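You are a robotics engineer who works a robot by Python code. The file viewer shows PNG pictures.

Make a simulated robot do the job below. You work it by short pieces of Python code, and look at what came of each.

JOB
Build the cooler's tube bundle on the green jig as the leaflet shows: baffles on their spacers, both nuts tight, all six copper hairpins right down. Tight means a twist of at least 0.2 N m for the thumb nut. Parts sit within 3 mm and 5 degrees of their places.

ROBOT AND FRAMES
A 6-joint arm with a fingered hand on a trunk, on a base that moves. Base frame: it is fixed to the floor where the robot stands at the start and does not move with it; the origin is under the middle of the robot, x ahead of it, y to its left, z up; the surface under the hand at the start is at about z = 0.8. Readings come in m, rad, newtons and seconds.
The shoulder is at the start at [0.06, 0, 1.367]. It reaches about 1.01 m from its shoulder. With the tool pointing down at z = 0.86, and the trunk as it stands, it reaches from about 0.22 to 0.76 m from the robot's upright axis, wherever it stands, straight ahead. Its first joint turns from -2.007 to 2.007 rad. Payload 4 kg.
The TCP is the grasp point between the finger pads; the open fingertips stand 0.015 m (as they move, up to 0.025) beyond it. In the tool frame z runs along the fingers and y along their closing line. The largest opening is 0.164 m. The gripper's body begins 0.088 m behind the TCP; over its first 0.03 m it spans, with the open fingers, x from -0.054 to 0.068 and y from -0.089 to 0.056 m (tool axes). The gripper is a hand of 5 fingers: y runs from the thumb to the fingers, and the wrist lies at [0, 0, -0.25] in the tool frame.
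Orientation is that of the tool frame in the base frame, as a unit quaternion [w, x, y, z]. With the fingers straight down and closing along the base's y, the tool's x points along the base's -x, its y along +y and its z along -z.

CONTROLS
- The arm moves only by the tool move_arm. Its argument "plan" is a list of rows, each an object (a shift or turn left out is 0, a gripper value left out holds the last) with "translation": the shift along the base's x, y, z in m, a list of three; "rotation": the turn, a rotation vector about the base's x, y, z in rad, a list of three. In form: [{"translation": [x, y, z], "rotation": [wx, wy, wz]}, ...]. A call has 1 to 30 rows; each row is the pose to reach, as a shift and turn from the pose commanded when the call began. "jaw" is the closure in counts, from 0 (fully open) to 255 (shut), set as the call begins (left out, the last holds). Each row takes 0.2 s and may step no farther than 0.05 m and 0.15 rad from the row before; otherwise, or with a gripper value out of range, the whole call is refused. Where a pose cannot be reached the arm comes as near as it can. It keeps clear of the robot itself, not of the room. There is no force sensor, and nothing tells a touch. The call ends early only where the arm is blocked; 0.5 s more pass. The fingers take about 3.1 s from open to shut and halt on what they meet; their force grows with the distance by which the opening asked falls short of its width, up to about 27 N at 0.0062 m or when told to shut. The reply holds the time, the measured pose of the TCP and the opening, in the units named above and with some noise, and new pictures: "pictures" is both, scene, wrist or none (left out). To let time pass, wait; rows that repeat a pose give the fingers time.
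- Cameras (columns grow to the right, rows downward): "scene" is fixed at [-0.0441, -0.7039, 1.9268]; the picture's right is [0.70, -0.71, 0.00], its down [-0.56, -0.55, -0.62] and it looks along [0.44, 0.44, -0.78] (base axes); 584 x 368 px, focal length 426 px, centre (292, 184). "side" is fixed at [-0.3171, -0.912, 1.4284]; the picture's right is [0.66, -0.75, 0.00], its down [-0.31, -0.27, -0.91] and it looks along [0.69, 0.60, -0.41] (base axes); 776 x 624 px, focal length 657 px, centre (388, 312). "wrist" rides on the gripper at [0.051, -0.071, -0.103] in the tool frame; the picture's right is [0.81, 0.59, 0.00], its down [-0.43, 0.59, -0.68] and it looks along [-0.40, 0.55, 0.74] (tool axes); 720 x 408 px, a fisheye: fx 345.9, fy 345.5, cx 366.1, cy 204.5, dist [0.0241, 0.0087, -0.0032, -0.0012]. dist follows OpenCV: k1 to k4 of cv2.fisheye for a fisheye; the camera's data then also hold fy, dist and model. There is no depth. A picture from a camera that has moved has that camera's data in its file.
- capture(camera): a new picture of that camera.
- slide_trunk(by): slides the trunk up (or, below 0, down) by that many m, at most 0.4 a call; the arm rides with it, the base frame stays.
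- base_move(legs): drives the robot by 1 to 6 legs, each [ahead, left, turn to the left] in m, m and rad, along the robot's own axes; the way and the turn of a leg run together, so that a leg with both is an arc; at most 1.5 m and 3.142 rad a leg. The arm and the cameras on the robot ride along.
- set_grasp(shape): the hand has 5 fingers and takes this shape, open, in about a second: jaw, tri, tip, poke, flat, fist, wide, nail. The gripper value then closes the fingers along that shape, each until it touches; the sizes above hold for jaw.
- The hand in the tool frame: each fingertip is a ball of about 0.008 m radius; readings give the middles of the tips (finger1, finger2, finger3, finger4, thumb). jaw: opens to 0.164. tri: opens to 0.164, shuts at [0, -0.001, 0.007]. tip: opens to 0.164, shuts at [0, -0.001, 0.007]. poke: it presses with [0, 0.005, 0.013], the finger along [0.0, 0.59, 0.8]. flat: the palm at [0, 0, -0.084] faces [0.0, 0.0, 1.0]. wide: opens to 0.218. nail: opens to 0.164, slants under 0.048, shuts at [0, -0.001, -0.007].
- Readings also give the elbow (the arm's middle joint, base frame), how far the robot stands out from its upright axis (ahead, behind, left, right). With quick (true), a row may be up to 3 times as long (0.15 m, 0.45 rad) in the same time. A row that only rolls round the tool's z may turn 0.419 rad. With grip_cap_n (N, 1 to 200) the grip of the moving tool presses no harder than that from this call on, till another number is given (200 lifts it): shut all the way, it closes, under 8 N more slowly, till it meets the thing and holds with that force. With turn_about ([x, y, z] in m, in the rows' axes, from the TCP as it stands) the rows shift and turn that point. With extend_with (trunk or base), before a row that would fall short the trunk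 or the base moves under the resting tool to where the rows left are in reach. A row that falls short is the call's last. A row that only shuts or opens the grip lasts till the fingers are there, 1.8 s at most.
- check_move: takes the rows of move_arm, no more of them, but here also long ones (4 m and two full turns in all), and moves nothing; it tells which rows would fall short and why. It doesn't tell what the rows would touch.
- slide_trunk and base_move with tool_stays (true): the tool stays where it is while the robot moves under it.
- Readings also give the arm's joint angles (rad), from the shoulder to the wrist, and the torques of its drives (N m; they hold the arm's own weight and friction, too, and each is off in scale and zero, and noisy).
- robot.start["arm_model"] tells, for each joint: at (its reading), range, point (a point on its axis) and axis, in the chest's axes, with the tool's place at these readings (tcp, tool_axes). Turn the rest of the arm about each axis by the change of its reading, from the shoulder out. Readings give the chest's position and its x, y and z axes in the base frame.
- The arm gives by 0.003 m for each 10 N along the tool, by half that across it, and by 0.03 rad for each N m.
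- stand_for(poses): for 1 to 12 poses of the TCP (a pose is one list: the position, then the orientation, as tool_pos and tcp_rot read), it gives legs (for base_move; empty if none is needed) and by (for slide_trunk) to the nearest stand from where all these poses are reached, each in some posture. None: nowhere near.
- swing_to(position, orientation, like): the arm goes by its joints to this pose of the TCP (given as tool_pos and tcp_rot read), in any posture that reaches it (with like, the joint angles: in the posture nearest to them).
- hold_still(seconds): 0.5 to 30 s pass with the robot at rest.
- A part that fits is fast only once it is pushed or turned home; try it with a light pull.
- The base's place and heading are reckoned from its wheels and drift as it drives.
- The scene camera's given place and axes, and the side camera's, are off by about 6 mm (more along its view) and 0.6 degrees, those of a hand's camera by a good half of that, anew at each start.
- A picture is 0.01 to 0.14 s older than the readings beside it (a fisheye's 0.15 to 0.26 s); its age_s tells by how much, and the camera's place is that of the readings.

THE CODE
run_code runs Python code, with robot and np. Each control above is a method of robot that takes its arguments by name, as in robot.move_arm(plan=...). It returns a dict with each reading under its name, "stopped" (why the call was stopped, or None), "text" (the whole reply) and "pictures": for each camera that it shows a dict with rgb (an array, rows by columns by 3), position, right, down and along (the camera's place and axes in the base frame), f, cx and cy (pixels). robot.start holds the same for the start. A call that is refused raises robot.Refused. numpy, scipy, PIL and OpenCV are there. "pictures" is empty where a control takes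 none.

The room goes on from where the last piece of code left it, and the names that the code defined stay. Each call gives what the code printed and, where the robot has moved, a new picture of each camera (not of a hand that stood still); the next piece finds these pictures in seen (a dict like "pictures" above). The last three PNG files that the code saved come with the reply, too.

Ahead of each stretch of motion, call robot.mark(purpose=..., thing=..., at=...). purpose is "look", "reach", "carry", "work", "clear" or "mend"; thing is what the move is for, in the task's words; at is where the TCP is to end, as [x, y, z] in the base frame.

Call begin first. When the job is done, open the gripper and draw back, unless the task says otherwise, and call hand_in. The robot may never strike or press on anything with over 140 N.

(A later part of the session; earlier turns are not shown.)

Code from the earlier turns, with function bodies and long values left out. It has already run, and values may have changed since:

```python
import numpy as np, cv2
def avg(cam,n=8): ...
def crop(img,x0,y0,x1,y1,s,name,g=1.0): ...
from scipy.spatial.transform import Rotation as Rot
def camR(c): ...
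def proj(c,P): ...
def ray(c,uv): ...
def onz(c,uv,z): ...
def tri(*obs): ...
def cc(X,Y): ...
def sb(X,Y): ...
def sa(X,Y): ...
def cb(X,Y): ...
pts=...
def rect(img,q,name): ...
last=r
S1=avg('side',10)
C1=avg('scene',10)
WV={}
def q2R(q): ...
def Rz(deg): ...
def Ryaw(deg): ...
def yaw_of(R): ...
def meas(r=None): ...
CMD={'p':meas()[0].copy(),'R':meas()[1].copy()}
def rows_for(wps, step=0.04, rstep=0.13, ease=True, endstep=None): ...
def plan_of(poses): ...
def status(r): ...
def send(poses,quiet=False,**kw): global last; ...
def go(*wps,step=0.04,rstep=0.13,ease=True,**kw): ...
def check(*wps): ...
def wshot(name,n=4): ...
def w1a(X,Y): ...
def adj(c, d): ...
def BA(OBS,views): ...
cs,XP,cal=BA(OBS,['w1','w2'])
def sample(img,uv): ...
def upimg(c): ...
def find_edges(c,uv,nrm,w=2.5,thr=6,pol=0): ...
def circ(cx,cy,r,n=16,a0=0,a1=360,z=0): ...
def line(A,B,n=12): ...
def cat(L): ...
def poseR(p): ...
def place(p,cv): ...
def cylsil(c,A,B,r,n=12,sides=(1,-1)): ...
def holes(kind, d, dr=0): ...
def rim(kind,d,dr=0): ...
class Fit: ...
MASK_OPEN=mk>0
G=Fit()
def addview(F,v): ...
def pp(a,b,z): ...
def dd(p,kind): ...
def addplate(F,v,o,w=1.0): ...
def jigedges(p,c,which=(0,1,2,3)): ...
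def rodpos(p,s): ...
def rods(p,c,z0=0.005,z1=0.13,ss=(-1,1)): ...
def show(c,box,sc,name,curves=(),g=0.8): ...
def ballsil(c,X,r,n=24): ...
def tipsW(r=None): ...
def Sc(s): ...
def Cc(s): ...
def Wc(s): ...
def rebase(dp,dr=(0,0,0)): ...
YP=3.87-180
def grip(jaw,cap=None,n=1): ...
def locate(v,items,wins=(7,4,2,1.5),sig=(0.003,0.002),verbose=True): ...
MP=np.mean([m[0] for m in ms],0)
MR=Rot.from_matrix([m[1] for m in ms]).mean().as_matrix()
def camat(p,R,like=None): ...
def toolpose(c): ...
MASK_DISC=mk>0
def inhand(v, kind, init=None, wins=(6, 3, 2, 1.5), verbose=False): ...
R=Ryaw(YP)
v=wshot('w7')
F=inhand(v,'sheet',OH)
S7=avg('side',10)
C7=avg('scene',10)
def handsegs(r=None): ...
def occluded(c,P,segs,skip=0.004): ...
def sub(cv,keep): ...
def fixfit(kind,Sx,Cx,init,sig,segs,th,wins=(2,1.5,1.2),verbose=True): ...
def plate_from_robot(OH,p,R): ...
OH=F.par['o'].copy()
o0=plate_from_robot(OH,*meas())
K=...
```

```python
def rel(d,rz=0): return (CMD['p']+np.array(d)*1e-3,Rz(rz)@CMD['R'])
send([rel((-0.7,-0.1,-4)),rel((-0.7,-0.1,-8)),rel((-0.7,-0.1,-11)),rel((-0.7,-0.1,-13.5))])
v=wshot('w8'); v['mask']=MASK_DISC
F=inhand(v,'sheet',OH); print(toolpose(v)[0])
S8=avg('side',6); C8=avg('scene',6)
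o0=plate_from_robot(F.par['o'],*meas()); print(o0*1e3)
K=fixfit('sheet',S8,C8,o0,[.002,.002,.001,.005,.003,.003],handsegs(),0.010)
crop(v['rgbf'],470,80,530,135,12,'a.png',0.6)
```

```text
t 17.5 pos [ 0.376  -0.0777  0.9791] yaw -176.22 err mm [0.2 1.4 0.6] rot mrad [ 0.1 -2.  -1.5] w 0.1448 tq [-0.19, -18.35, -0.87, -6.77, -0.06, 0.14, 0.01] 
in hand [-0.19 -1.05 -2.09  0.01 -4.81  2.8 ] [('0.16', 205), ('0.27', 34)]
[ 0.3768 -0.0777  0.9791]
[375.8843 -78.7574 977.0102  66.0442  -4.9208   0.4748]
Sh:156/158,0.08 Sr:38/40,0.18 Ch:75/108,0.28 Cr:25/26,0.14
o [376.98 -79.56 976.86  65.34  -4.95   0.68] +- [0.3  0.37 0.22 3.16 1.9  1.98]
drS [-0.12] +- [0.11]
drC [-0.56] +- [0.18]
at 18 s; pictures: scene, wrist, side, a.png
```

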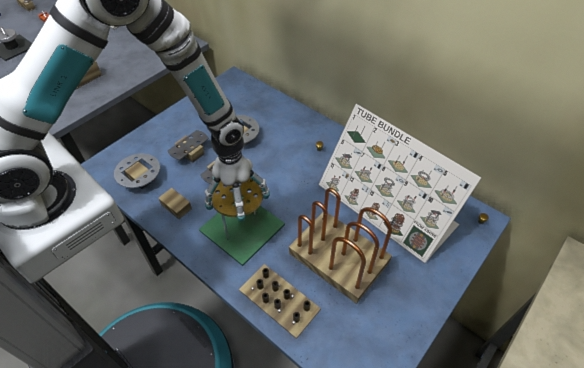

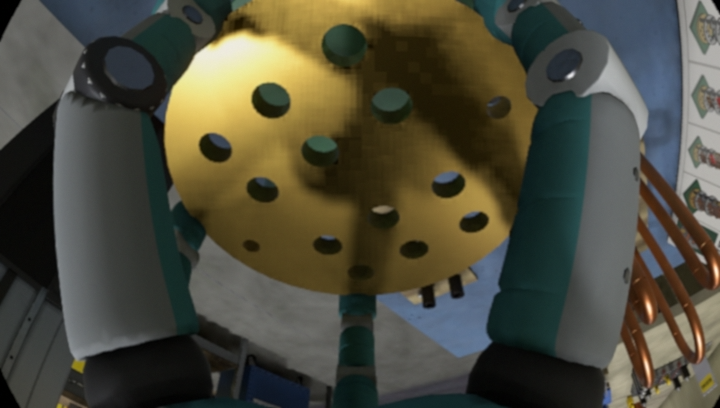

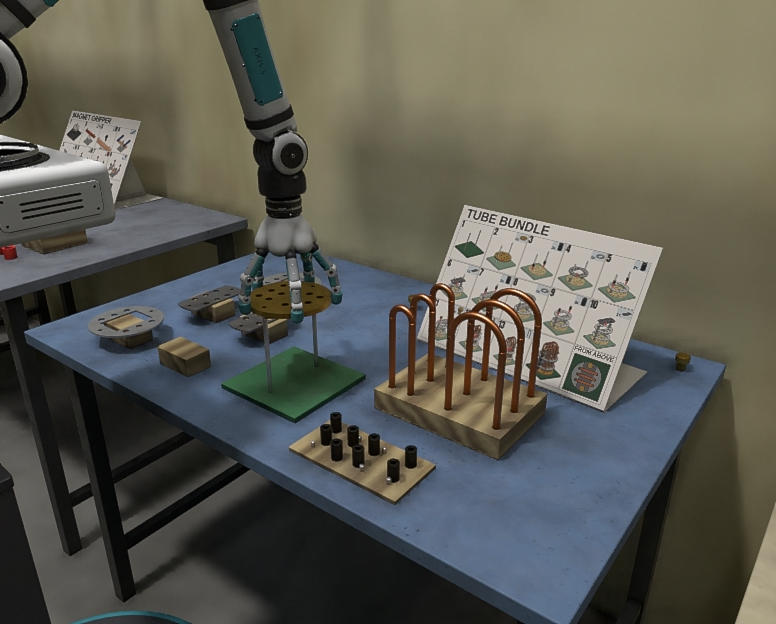

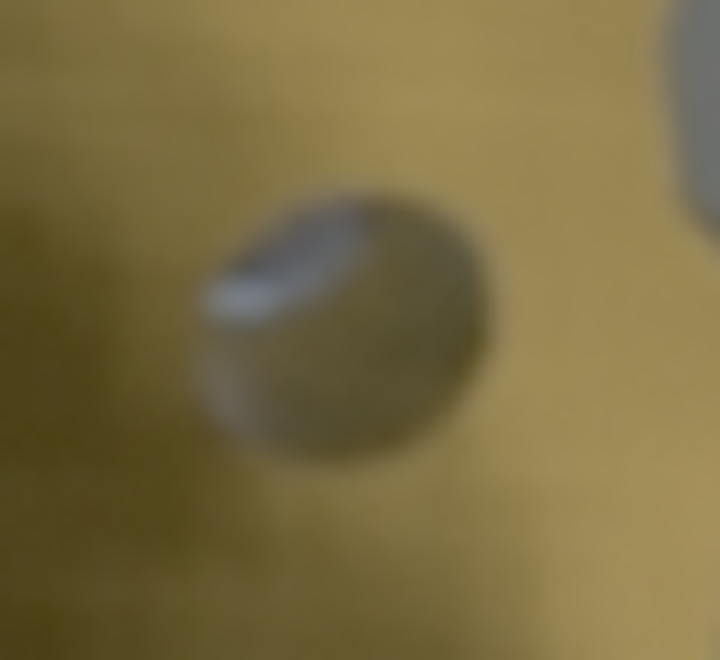

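```python
send([rel((0,0,-4)),rel((0,0,-9)),rel((0,0,-16)),rel((0,0,-22))])
v=wshot('w9'); v['mask']=MASK_DISC
F=inhand(v,'sheet',OH); print(toolpose(v)[0])
if abs(F.par['o'][2]-OH[2])<0.001 and np.abs(F.par['o'][4:]-OH[4:]).max()<0.01:
    go((CMD['p']*[1,1,0]+[0,0,0.897],CMD['R']),step=0.02)
    v=wshot('w10'); v['mask']=MASK_DISC
    F=inhand(v,'sheet',OH); print(toolpose(v)[0],last['joint angles'])
    S9=avg('side',6); C9=avg('scene',6)
    o0=plate_from_robot(F.par['o'],*meas()); print(o0*1e3)
    K=fixfit('sheet',S9,C9,o0,[.002,.002,.001,.005,.003,.003],handsegs(),0.010)
    crop(S9['rgbf'],220,240,370,420,6,'a.png',0.7)
```

```text
t 18.6 pos [ 0.3767 -0.0791  0.9659] yaw -176.10 err mm [0.9 0.  9.4] rot mrad [ 0.1 -2.   0.5] w 0.1449 tq [0.45, -10.88, -0.25, -4.19, -0.17, -0.63, 0.02] 
in hand [-0.36 -0.97 -1.5  -1.02 -5.6   3.88] [('0.15', 196), ('0.26', 32)]
[ 0.3767 -0.0785  0.9661]
t 19.8 pos [ 0.3775 -0.0787  0.8981] yaw -176.22 err mm [1.7 0.4 1.1] rot mrad [ 8.1 -1.7 -1.5] w 0.1406 tq [0.04, -15.82, -0.04, -2.74, -0.14, 0.63, -0.08] 
in hand [-1.4  -1.57 -1.03 -4.77 -7.25  4.  ] [('0.30', 44), ('1.17', 2)]
[ 0.3768 -0.0788  0.898 ] [0.199, 0.944, 0.0, 2.037, 0.065, 0.161, 1.241]
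[376.208  -80.3534 897.0534  61.2767   0.5653   1.7778]
Sh:63/160,0.49 Sr:12/42,0.90 Ch:54/102,0.36 Cr:4/26,0.91
o [377.98 -77.72 896.43  62.31  -0.08   2.29] +- [0.49 0.59 0.45 4.25 2.76 2.78]
drS [-0.23] +- [0.22]
drC [-0.36] +- [0.24]
at 20 s; pictures: scene, wrist, side, a.png
```

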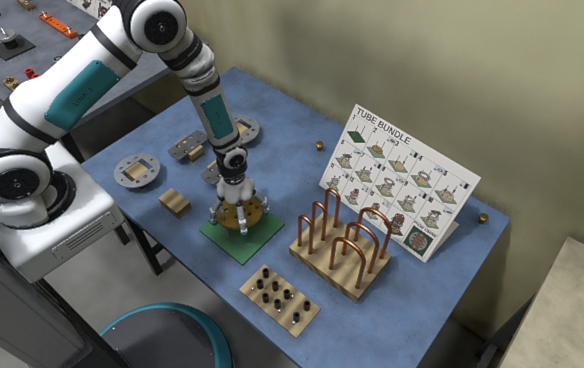

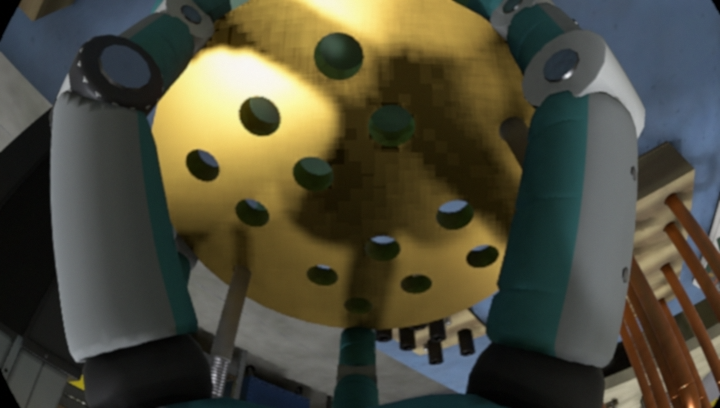

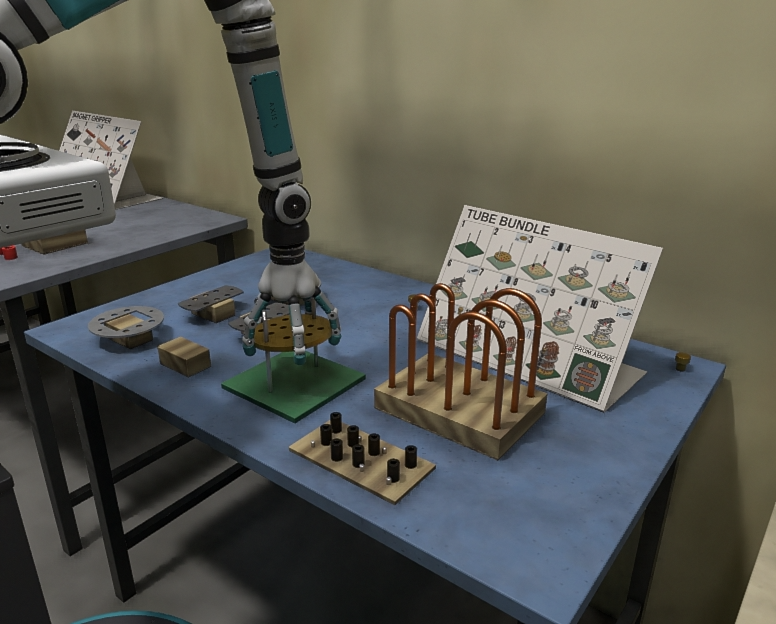

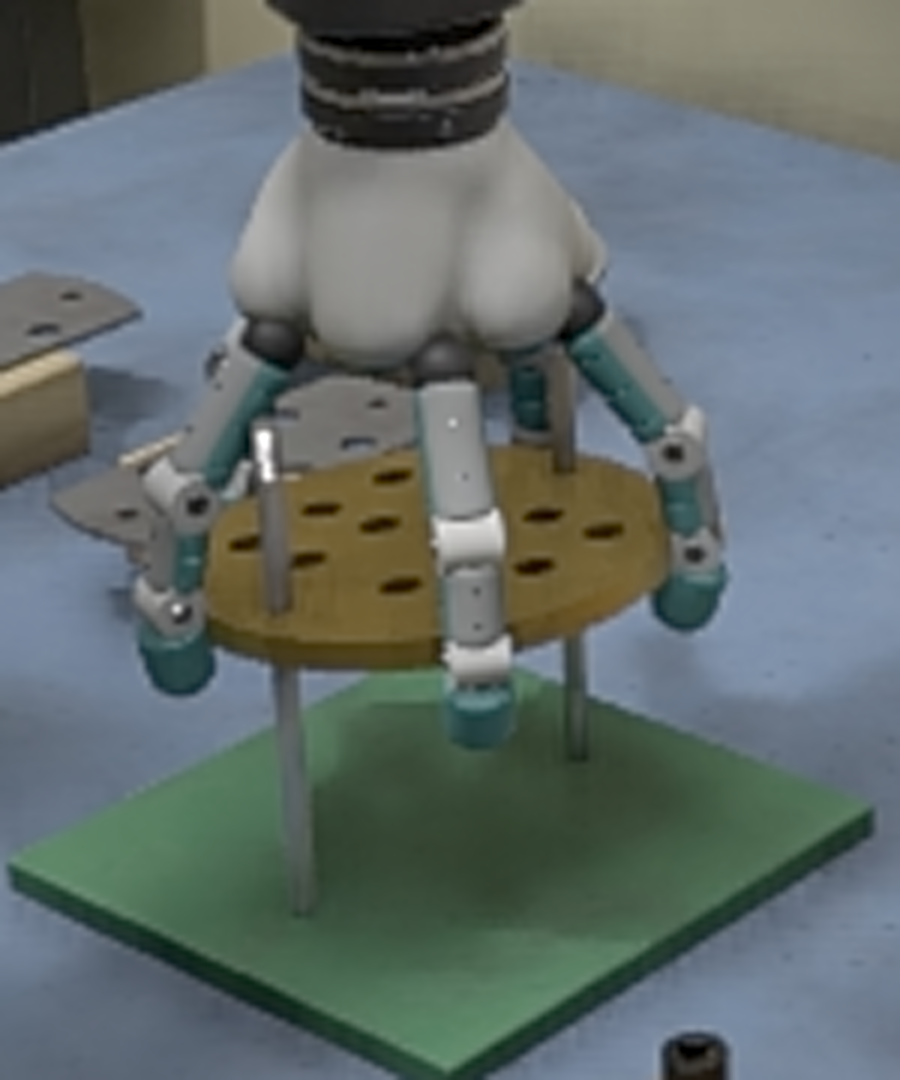

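```python
v=WV['w10']
for z in (0.008,0.011,0.014):
    F=inhand(v,'sheet',[0,-0.001,z,0,0,0],wins=(8,5,3,2,1.5))
o0=plate_from_robot(F.par['o'],*meas()); print(o0*1e3)
K=fixfit('sheet',S9,C9,o0,[.002,.002,.001,.005,.003,.003],handsegs(),0.010)
def jigcheck(Sx,Cx):
    J=Fit()
    for k in G.par: J.add(k,G.par[k],0.003 if k=='jig' else None)
    J.sig['jig'][2]=0.0001
    for nm,im,cam in (('S',Sx,Sc),('C',Cx,Cc)):
        upimg(im); c=cam(im); J.item(nm,(lambda c:(lambda p:c))(c),lambda p,c:jigedges(p,c,(1,2,3)))
    J.solve((2,1.5,1.2),free=['jig'],verbose=False); print('jig moved',(J.par['jig']-G.par['jig'])*1e3)
jigcheck(S1,C1);jigcheck(S9,C9)
print(last['fingertips'])
crop(v['rgbf'],190,250,270,408,6,'a.png',0.7)
F.draw(F.cf,(130,0,580,340),3,'b.png')
```

```text
numpy/_core/fromnumeric.py:3860: RuntimeWarning: Mean of empty slice.
  return _methods._mean(a, axis=axis, dtype=dtype,
numpy/_core/_methods.py:144: RuntimeWarning: invalid value encountered in scalar divide
  ret = ret.dtype.type(ret / rcount)
in hand [  0.04  -0.16   9.71   4.03  13.76 -26.5 ] [('0.37', 89), ('nan', 0)]
in hand [ -0.58  -0.17  13.26   1.22 -93.65  -0.71] [('0.17', 176), ('0.27', 20)]
in hand [ -0.58  -0.17  13.26   1.22 -93.65  -0.71] [('0.17', 176), ('0.27', 20)]
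[376.9081 -79.0152 911.3593  67.2731 -85.3364  -8.6228]
Sh:157/160,0.10 Sr:37/39,0.15 Ch:81/92,0.16 Cr:22/26,0.12
o [376.32 -79.36 912.02  67.01 -84.66  -7.9 ] +- [0.29 0.34 0.24 3.3  1.92 2.06]
drS [-0.12] +- [0.12]
drC [-0.44] +- [0.17]
jig moved [ 0.1742  0.058  -0.0231  0.1717]
jig moved [ 0.0579 -0.153  -0.0287  0.6698]
[[0.0707, -0.0249, 0.0069], [0.0442, 0.0582, 0.0077], [-0.0443, 0.0622, 0.0054], [-0.0746, -0.0262, 0.0067], [-0.0002, -0.0792, 0.0065]]
at 20 s; pictures: a.png, b.png
```

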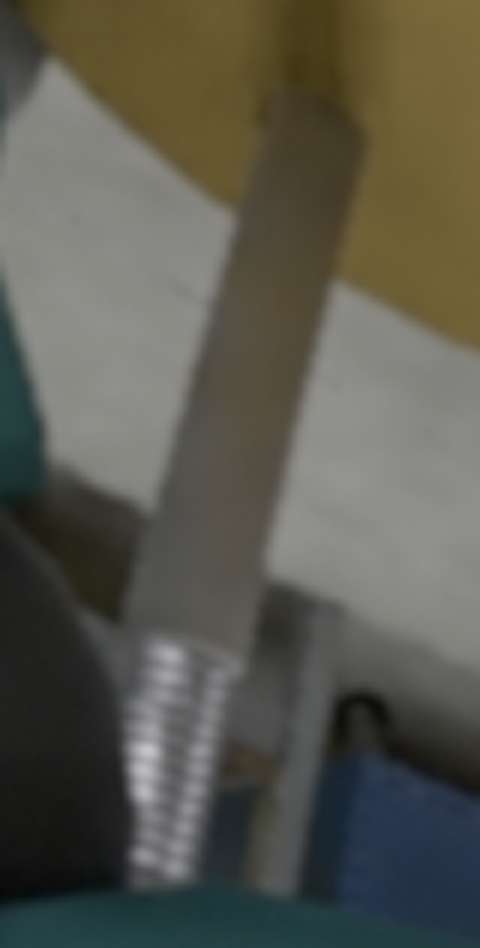

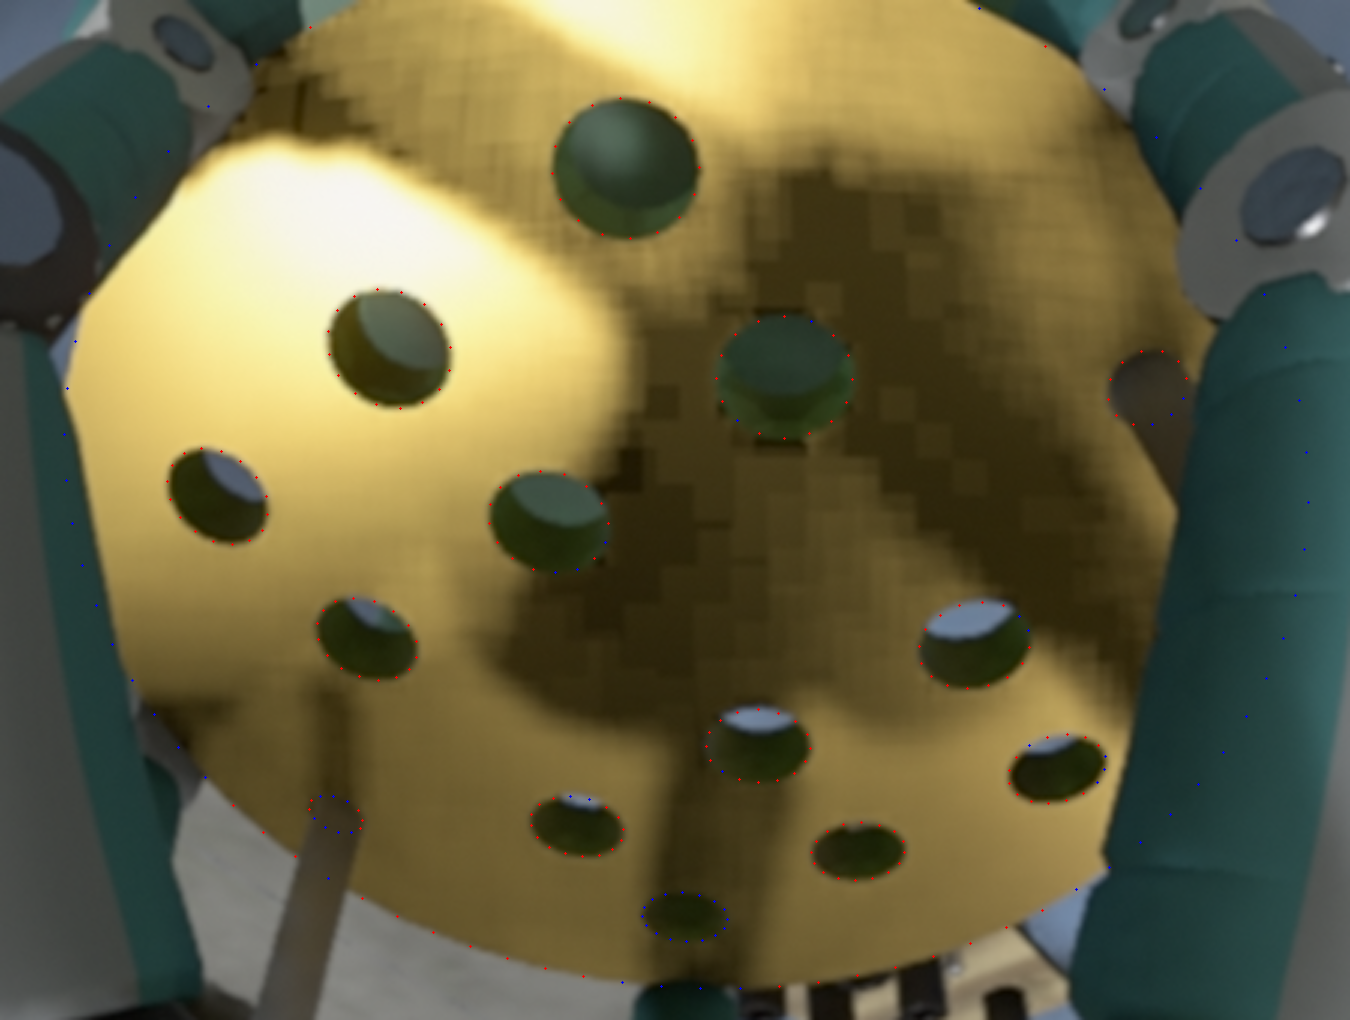

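```python
ax=np.array([np.cos(0.067),np.sin(0.067),0])
Rt=Rot.from_rotvec(0.05*ax).as_matrix()@CMD['R']; p0=CMD['p'].copy()
def zerr(): return (meas()[0]-CMD['p'])[2]*1e3
send([(p0+[0,0.0002,-0.004],Rot.from_rotvec(0.03*ax).as_matrix()@CMD['R']),(p0+[0,0.0004,-0.012],Rt),(p0+[0,0.0004,-0.022],Rt),(p0+[0,0.0004,-0.030],Rt)])
v=wshot('w11'); v['mask']=MASK_DISC
F=inhand(v,'sheet',F.par['o']); print(plate_from_robot(F.par['o'],*meas())*1e3)
S9=avg('side',4); crop(S9['rgbf'],220,240,370,420,6,'a.png',0.7)
```

```text
t 21.0 pos [ 0.3775 -0.0783  0.8675] yaw -176.34 err mm [1.7 0.4 0.5] rot mrad [-3.8 -3.7 -3.6] w 0.14 tq [-0.83, -18.04, -0.48, -1.24, 0.06, 1.33, 0.05] 
in hand [ -0.69  -0.05  13.18   0.01 -98.18  -0.15] [('0.14', 171), ('0.17', 20)]
[376.8047 -79.0014 880.6616  63.9763 -51.9101  -6.9496]
at 21 s; pictures: scene, wrist, side, a.png
```

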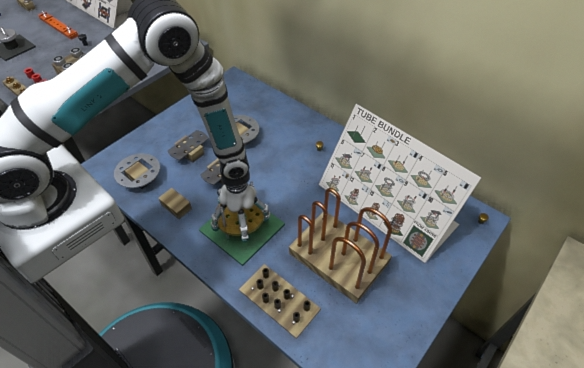

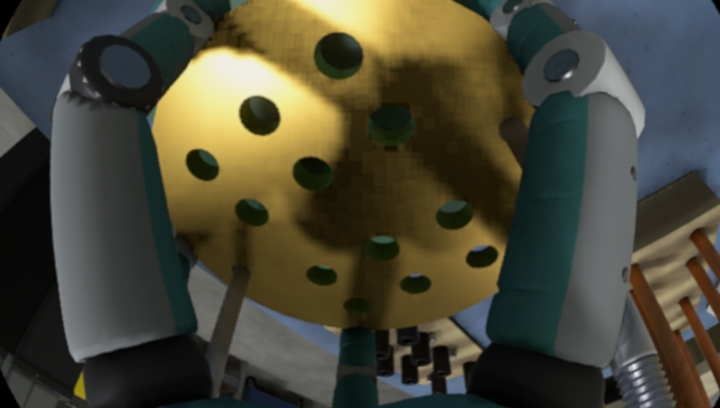

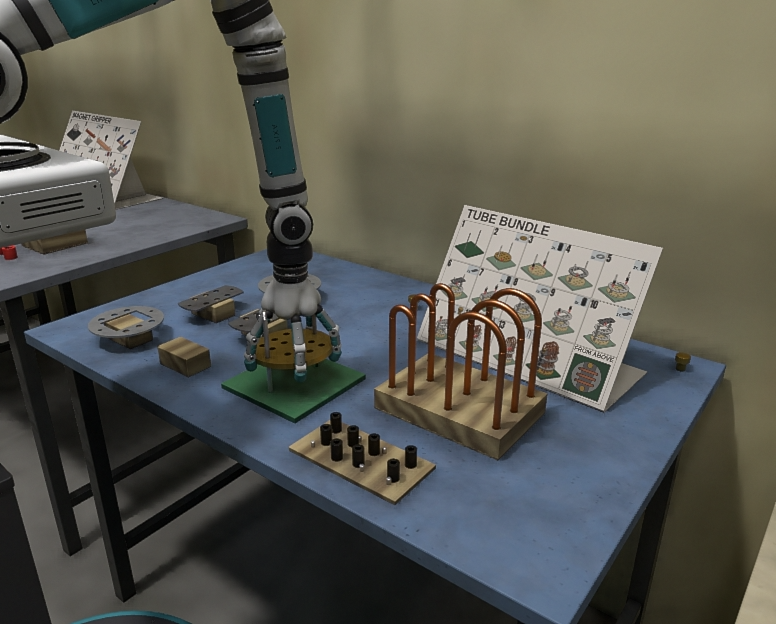

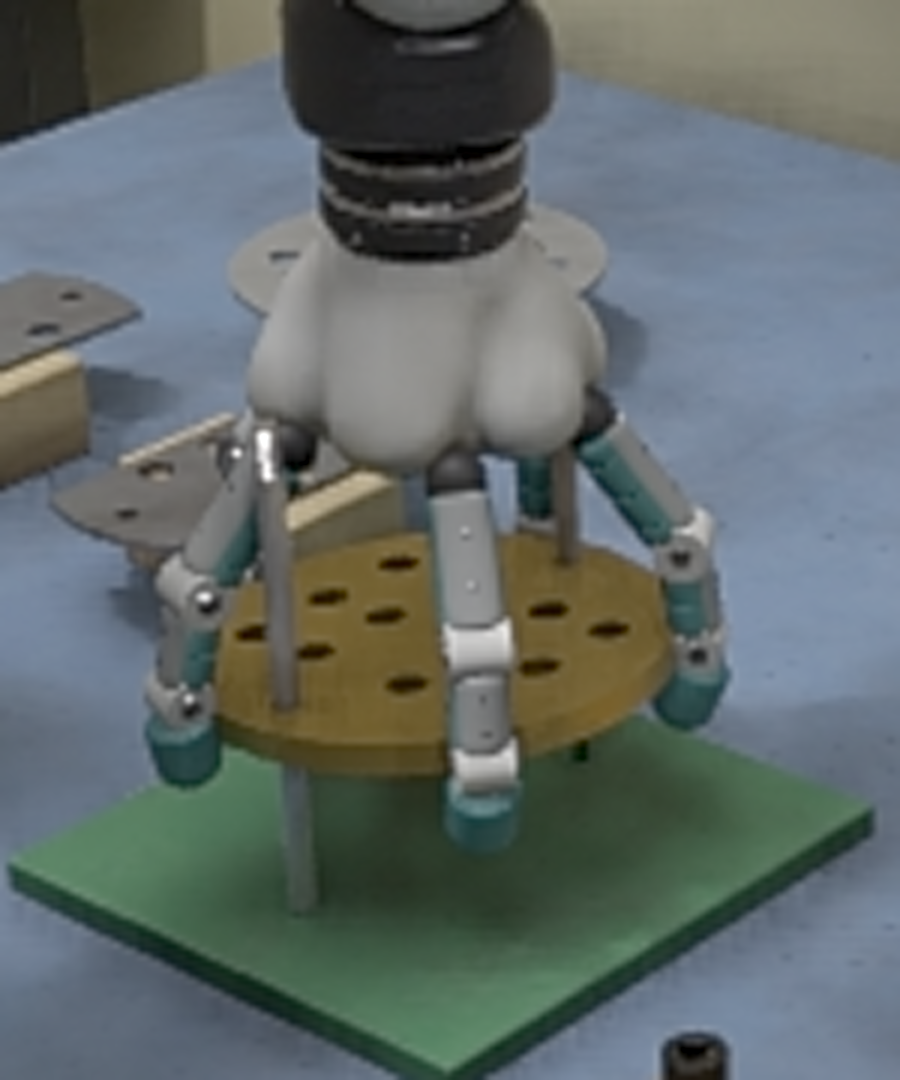

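```python
print(last['joint angles'])
send([rel((0.5,0,-5)),rel((0.7,0,-13)),rel((0.7,0,-20))])
print(last['joint angles'])
if zerr()<2.0:
    send([rel((0,0,-7)),rel((0,0,-13)),rel((0,0,-16.5))]); print(last['joint angles'])
print(tipsW())
S9=avg('side',4); crop(S9['rgbf'],220,260,370,420,6,'a.png',0.7)
```

```text
[0.22, 1.033, 0.0, 1.979, 0.325, 0.141, 0.962]
t 21.9 pos [ 0.376  -0.0789  0.8466] yaw -176.22 err mm [-0.5 -0.2 -0.4] rot mrad [-3.9 -1.8 -1.5] w 0.1399 tq [0.29, -19.93, -0.36, -4.29, -0.01, 0.01, -0.07] 
[0.222, 1.093, 0.0, 1.937, 0.358, 0.129, 0.927]
t 22.7 pos [ 0.377  -0.0786  0.8301] yaw -176.22 err mm [ 0.5  0.1 -0.4] rot mrad [-3.9 -1.8 -1.5] w 0.1399 tq [0.54, -19.56, -0.87, -3.93, 0.09, 0.21, -0.04] 
[0.222, 1.136, 0.0, 1.908, 0.4, 0.115, 0.883]
[[ 0.4465 -0.0482  0.823 ]
 [ 0.4247 -0.1337  0.8201]
 [ 0.336  -0.141   0.8212]
 [ 0.2999 -0.0575  0.8238]
 [ 0.3715  0.0015  0.8271]]
at 23 s; pictures: scene, wrist, side, a.png
```

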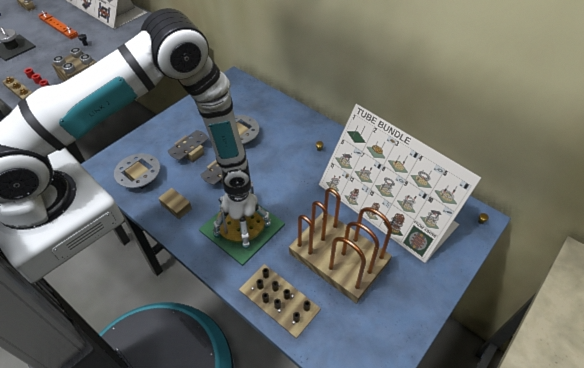

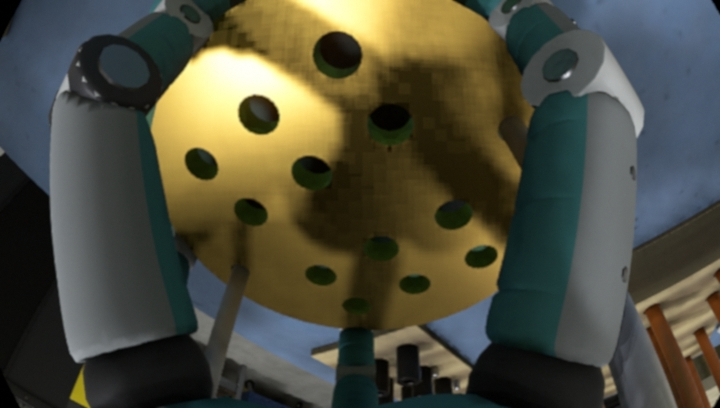

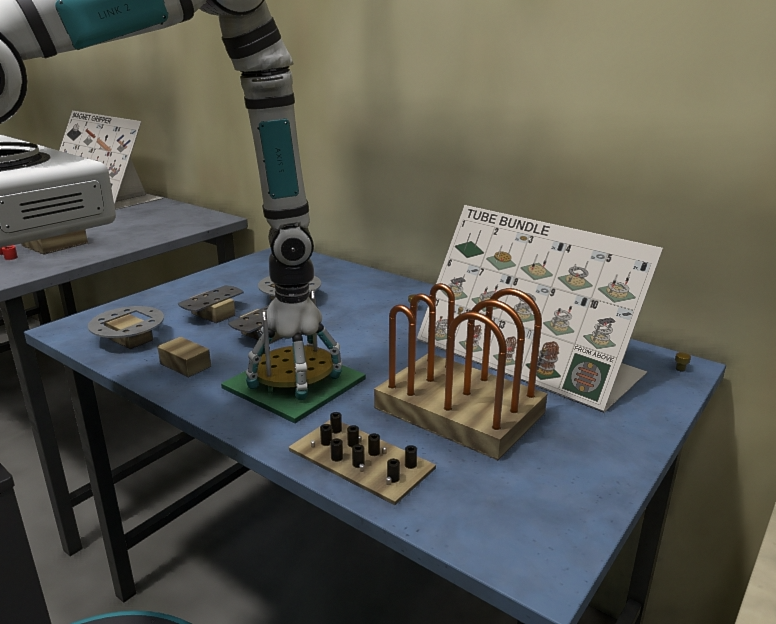

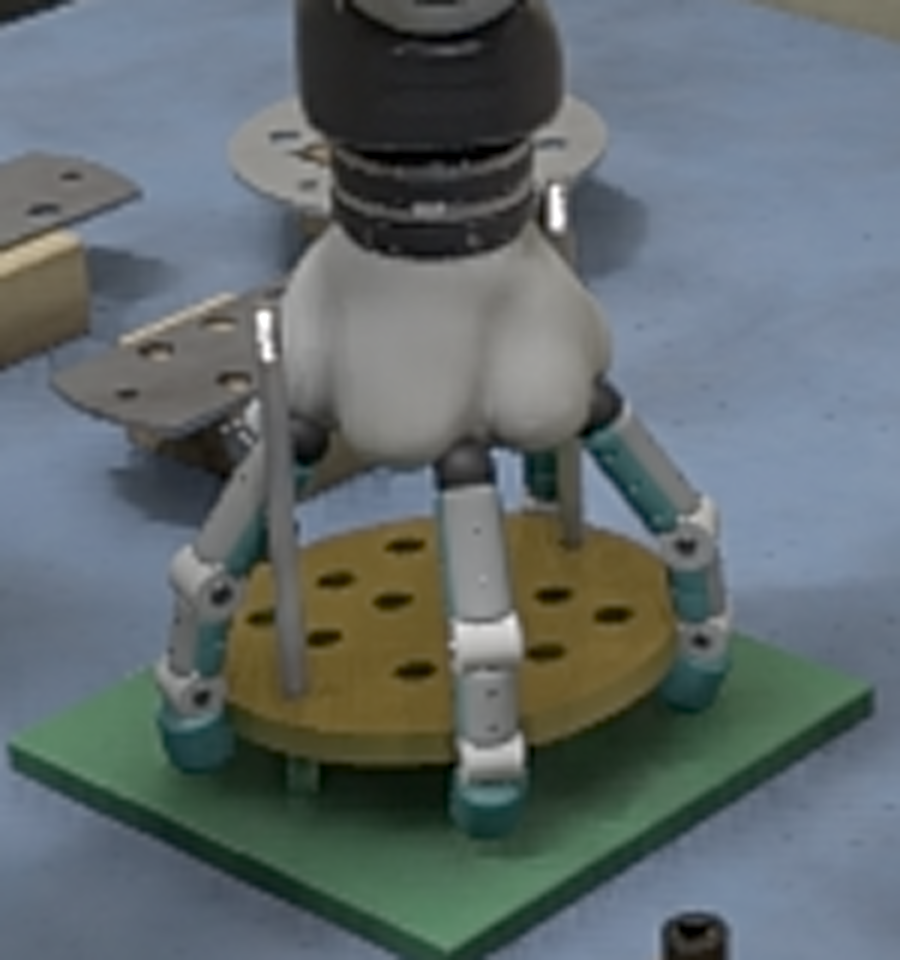

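```python
robot.mark(purpose='clear',thing='brass tube sheet',at=[0.377,-0.079,1.0])
grip(22,cap=3)
v=wshot('w12'); v['mask']=MASK_DISC
for z in (0.01,0.004,-0.004,-0.01):
    F=inhand(v,'sheet',[0,0,z,0,-0.05,0],wins=(8,5,3,2,1.5))
S9=avg('side',4); crop(S9['rgbf'],220,300,370,420,6,'a.png',0.7)
```

```text
t 24.2 pos [ 0.3765 -0.0799  0.8308] yaw -176.11 err mm [ 0.  -1.2  0.3] rot mrad [-3.8 -5.8  0.4] w 0.1514 tq [-1.17, -15.26, -0.8, -1.41, 0.08, 0.88, 0.04] 
tips [[0.0756, -0.0271, 0.008], [0.0482, 0.064, 0.006], [-0.0489, 0.0658, 0.0068], [-0.0793, -0.0285, 0.0069], [0.0003, -0.0852, 0.0068]] radii [0.0803 0.0801 0.082  0.0843 0.0852]
in hand [ -0.78   0.08   9.36  -7.96 -83.39 -78.04] [('0.57', 39), ('1.16', 4)]
in hand [  3.     1.62   6.87 -10.25   2.8  -18.05] [('0.47', 48), ('0.63', 1)]
in hand [ -1.14   0.02 -10.15  -0.24 -46.79   4.52] [('0.12', 199), ('0.18', 40)]
in hand [ -1.14   0.02 -10.15  -0.24 -46.79   4.52] [('0.12', 199), ('0.18', 40)]
at 24 s; pictures: scene, wrist, side, a.png
```

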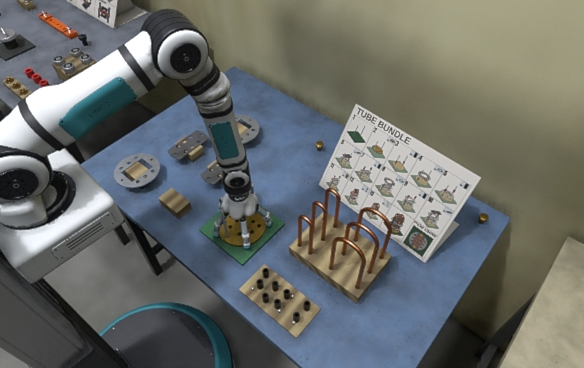

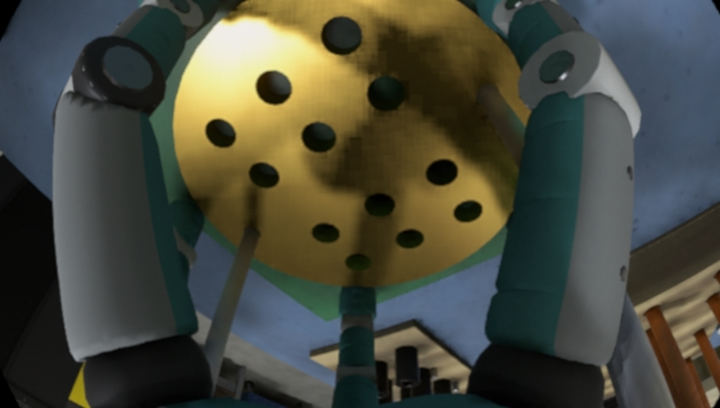

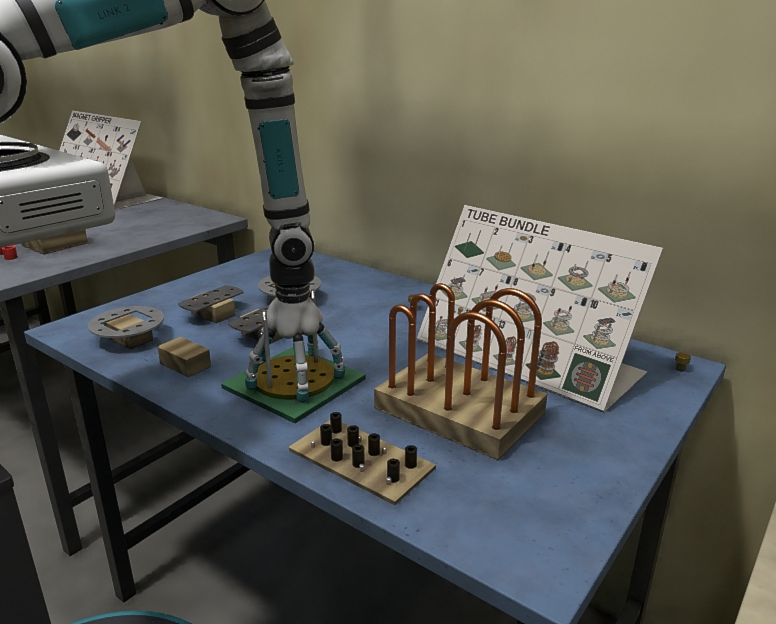

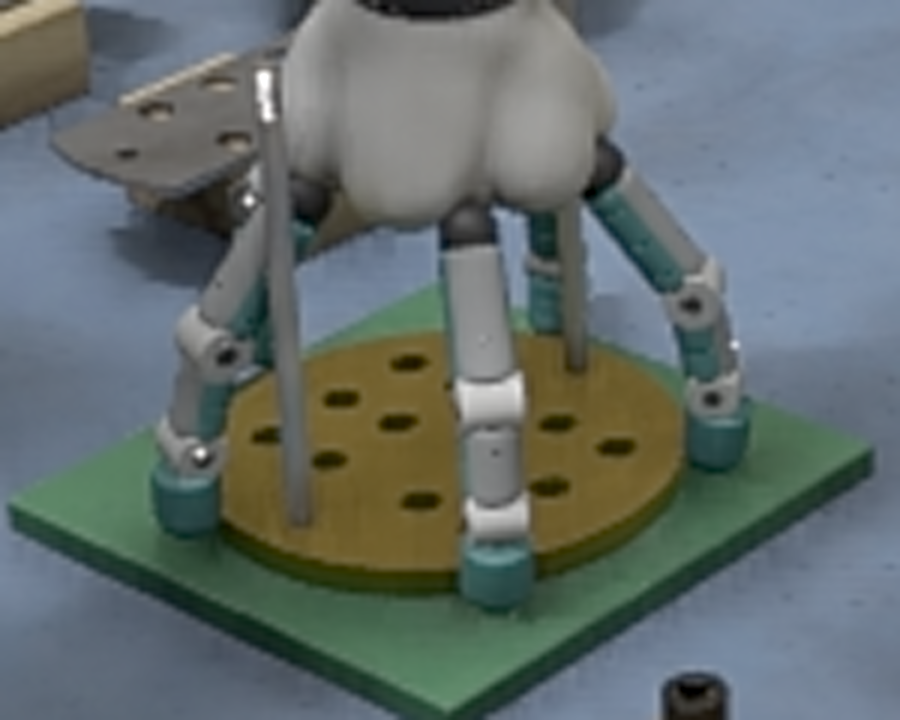

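```python
R=Ryaw(YP); p0=CMD['p'].copy()
send([(p0+[0,0,0.001],CMD['R'])]+[(np.array([0.3765,-0.079,z]),Rot.from_rotvec(a*ax).as_matrix()@R) for z,a in ((0.838,0.04),(0.853,0.025),(0.878,0.01),(0.91,0),(0.945,0),(0.98,0),(1.0,0),(1.005,0))],jaw=0,grip_cap_n=200)
v=wshot('w13'); v['mask']=MASK_OPEN
S2=avg('side',8); C2=avg('scene',8)
crop(v['rgbf'],160,0,560,408,3,'a.png',0.8)
```

```text
t 26.5 pos [ 0.378  -0.0797  1.0052] yaw -176.10 err mm [ 1.5 -0.7  0.2] rot mrad [ 0.1 -2.   0.5] w 0.1641 tq [0.42, -13.15, -0.6, -6.03, 0.03, 0.19, -0.07]
at 27 s; pictures: scene, wrist, side, a.png
```

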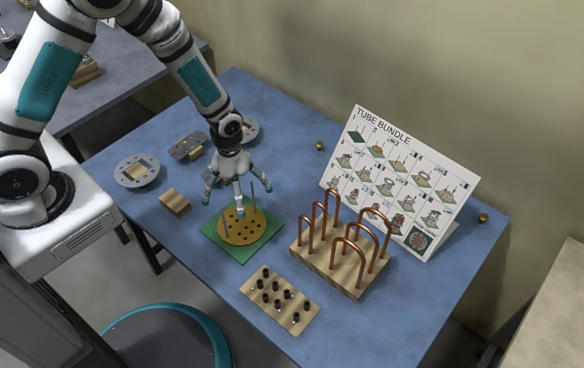

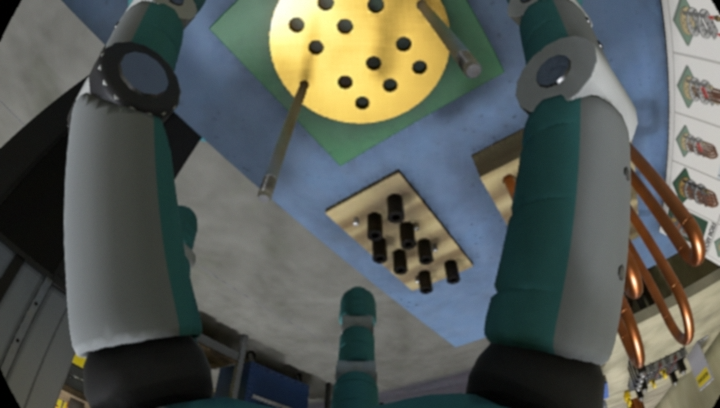

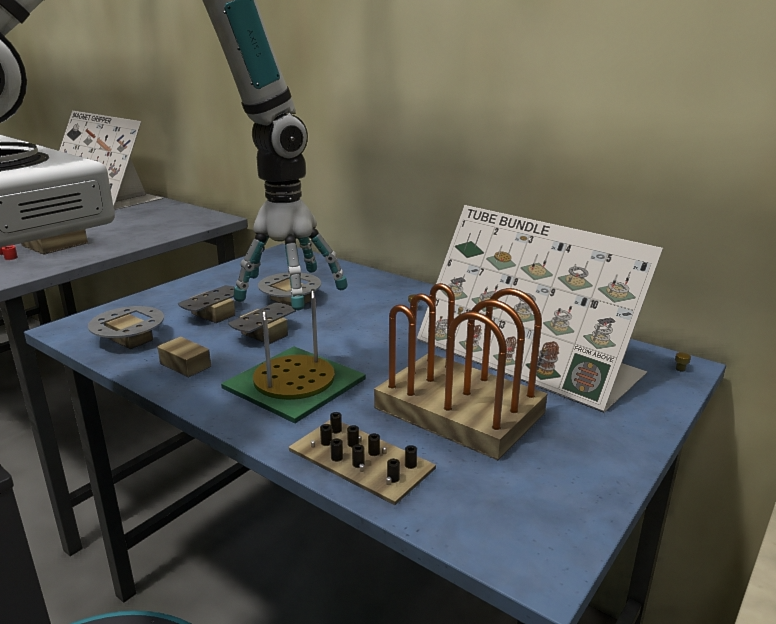

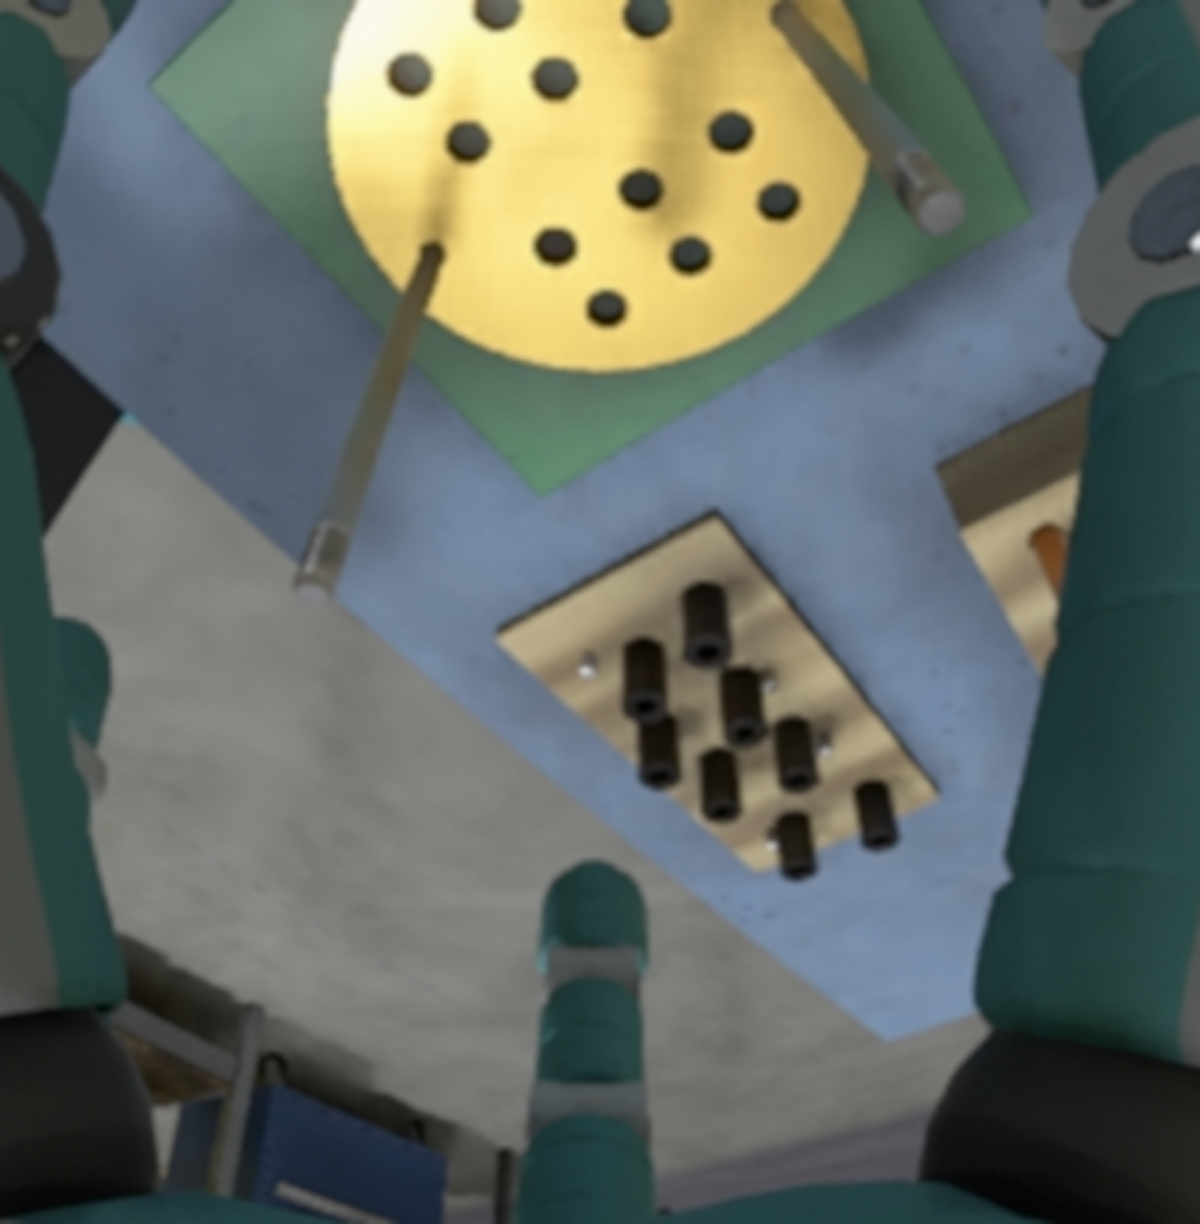

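```python
def sh(X,Y): return (360+X/6,270+Y/6)
def ch(X,Y): return (280+X/9,175+Y/9)
cS=Sc(S1);cC=Cc(C1)
hp={'s1':[(sh(192,700),ch(176,632)),(sh(305,745),ch(273,702))],'s2':[None,(sh(421,658),ch(388,580))],'s3':[None,(sh(535,580),ch(497,463))],
'l1':[(sh(527,832),ch(458,840)),(sh(818,948),ch(697,1010))],'l2':[(sh(641,740),ch(573,708)),(sh(926,847),ch(808,873))],'l3':[(sh(745,655),ch(680,586)),(sh(1025,757),ch(913,742))]}
HP={}
for k,L in hp.items():
    Q=[None if l is None else onz(cC,l[1],0.84) for l in L]; print(k,[None if l is None else tri((cS,l[0]),(cC,l[1]))[0] for l in L],Q)
    if Q[0] is None: Q[0]=Q[1]+0.04*np.array([-0.067,0.998,0])
    HP[k]=(Q[0]+Q[1])/2
print('tops',tri((cS,sh(247,226)),(cC,ch(222,385))),tri((cS,sh(690,275)),(cC,ch(645,620))))
print('rack',[tri((cS,a),(cC,b))[0] for a,b in [(sh(85,714),ch(80,650)),(sh(838,1015),ch(703,1105)),(sh(1123,743),ch(1005,728))]])
print('leaflet',[tri((cS,a),(cC,b))[0] for a,b in zip([(400+322/5,190+75/5),(400+1315/5,190+290/5),(400+1022/5,190+1108/5),(400+85/5,190+745/5),(400+1238/5,190+908/5)],[(300+337/6,90+82/6),(300+1087/6,90+525/6),(300+752/6,90+1037/6),(300+112/6,90+570/6),(300+958/6,90+803/6)])])
for i in range(8):
    X,e=tri((cS,pts['sp%d'%i][1]),(cC,pts['sp%d'%i][0])); XP['sp%d'%i]=X; print(i,X,e)
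for i in range(3):
    X,e=tri((cS,pts['peg%d'%i][1]),(cC,pts['peg%d'%i][0])); print('peg',i,X,e)
for k in ('trayL','trayR','trayN'):
    XP[k]=tri((cS,pts[k][1]),(cC,pts[k][0]))[0]; print(k,XP[k])
```

```text
s1 [array([ 0.4379, -0.2674,  0.8398]), array([ 0.4409, -0.3074,  0.8395])] [array([ 0.4379, -0.2675,  0.84  ]), array([ 0.4407, -0.3077,  0.84  ])]
s2 [None, array([ 0.4997, -0.304 ,  0.8412])] [None, array([ 0.5006, -0.3039,  0.84  ])]
s3 [None, array([ 0.5597, -0.3006,  0.8414])] [None, array([ 0.5603, -0.2999,  0.84  ])]
l1 [array([ 0.4445, -0.3827,  0.8406]), array([ 0.4521, -0.4716,  0.8389])] [array([ 0.4447, -0.3825,  0.84  ]), array([ 0.4517, -0.472 ,  0.84  ])]
l2 [array([ 0.5057, -0.3781,  0.8402]), array([ 0.5117, -0.4679,  0.8397])] [array([ 0.5059, -0.3782,  0.84  ]), array([ 0.5116, -0.468 ,  0.84  ])]
l3 [array([ 0.5645, -0.3744,  0.8412]), array([ 0.5722, -0.4636,  0.8388])] [array([ 0.5653, -0.3742,  0.84  ]), array([ 0.5715, -0.4638,  0.84  ])]
tops (array([ 0.4398, -0.2829,  0.9941]), [array([-0.4, -0. ]), array([0.3, 0. ])]) (array([ 0.4467, -0.4265,  1.0206]), [array([2.5, 0. ]), array([-1.5, -0.2])])
rack [array([ 0.4113, -0.2497,  0.84  ]), array([ 0.4291, -0.4922,  0.8396]), array([ 0.5959, -0.4818,  0.84  ])]
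leaflet [array([ 0.8208, -0.1384,  1.0642]), array([ 0.817 , -0.5589,  1.0641]), array([ 0.6676, -0.5583,  0.8023]), array([ 0.6693, -0.1378,  0.8033]), array([ 0.8606, -0.5594,  0.8012])]
0 [ 0.3142 -0.2532  0.8363] [array([-0., -0.]), array([0., 0.])]
1 [ 0.2794 -0.2661  0.8358] [array([-0., -0.]), array([0., 0.])]
2 [ 0.305  -0.301   0.8362] [array([0., 0.]), array([-0., -0.])]
3 [ 0.262  -0.3074  0.8364] [array([-0.1, -0. ]), array([0., 0.])]
4 [ 0.3095 -0.3416  0.8373] [array([-0., -0.]), array([0., 0.])]
5 [ 0.2724 -0.3432  0.8367] [array([0.1, 0. ]), array([-0., -0.])]
6 [ 0.3241 -0.4035  0.8367] [array([0.1, 0. ]), array([-0., -0.])]
7 [ 0.2813 -0.4051  0.8365] [array([-0., -0.]), array([0., 0.])]
peg 0 [ 0.2578 -0.2581  0.8156] [array([-0.1, -0. ]), array([0., 0.])]
peg 1 [ 0.2638 -0.3579  0.8174] [array([-0.1, -0. ]), array([0.1, 0. ])]
peg 2 [ 0.2674 -0.408   0.8171] [array([-0.2, -0. ]), array([0.1, 0. ])]
trayL [ 0.2315 -0.2303  0.8062]
trayR [ 0.3486 -0.4324  0.807 ]
trayN [ 0.2451 -0.4392  0.8061]
at 27 s; pictures: none, as the robot has not moved
```

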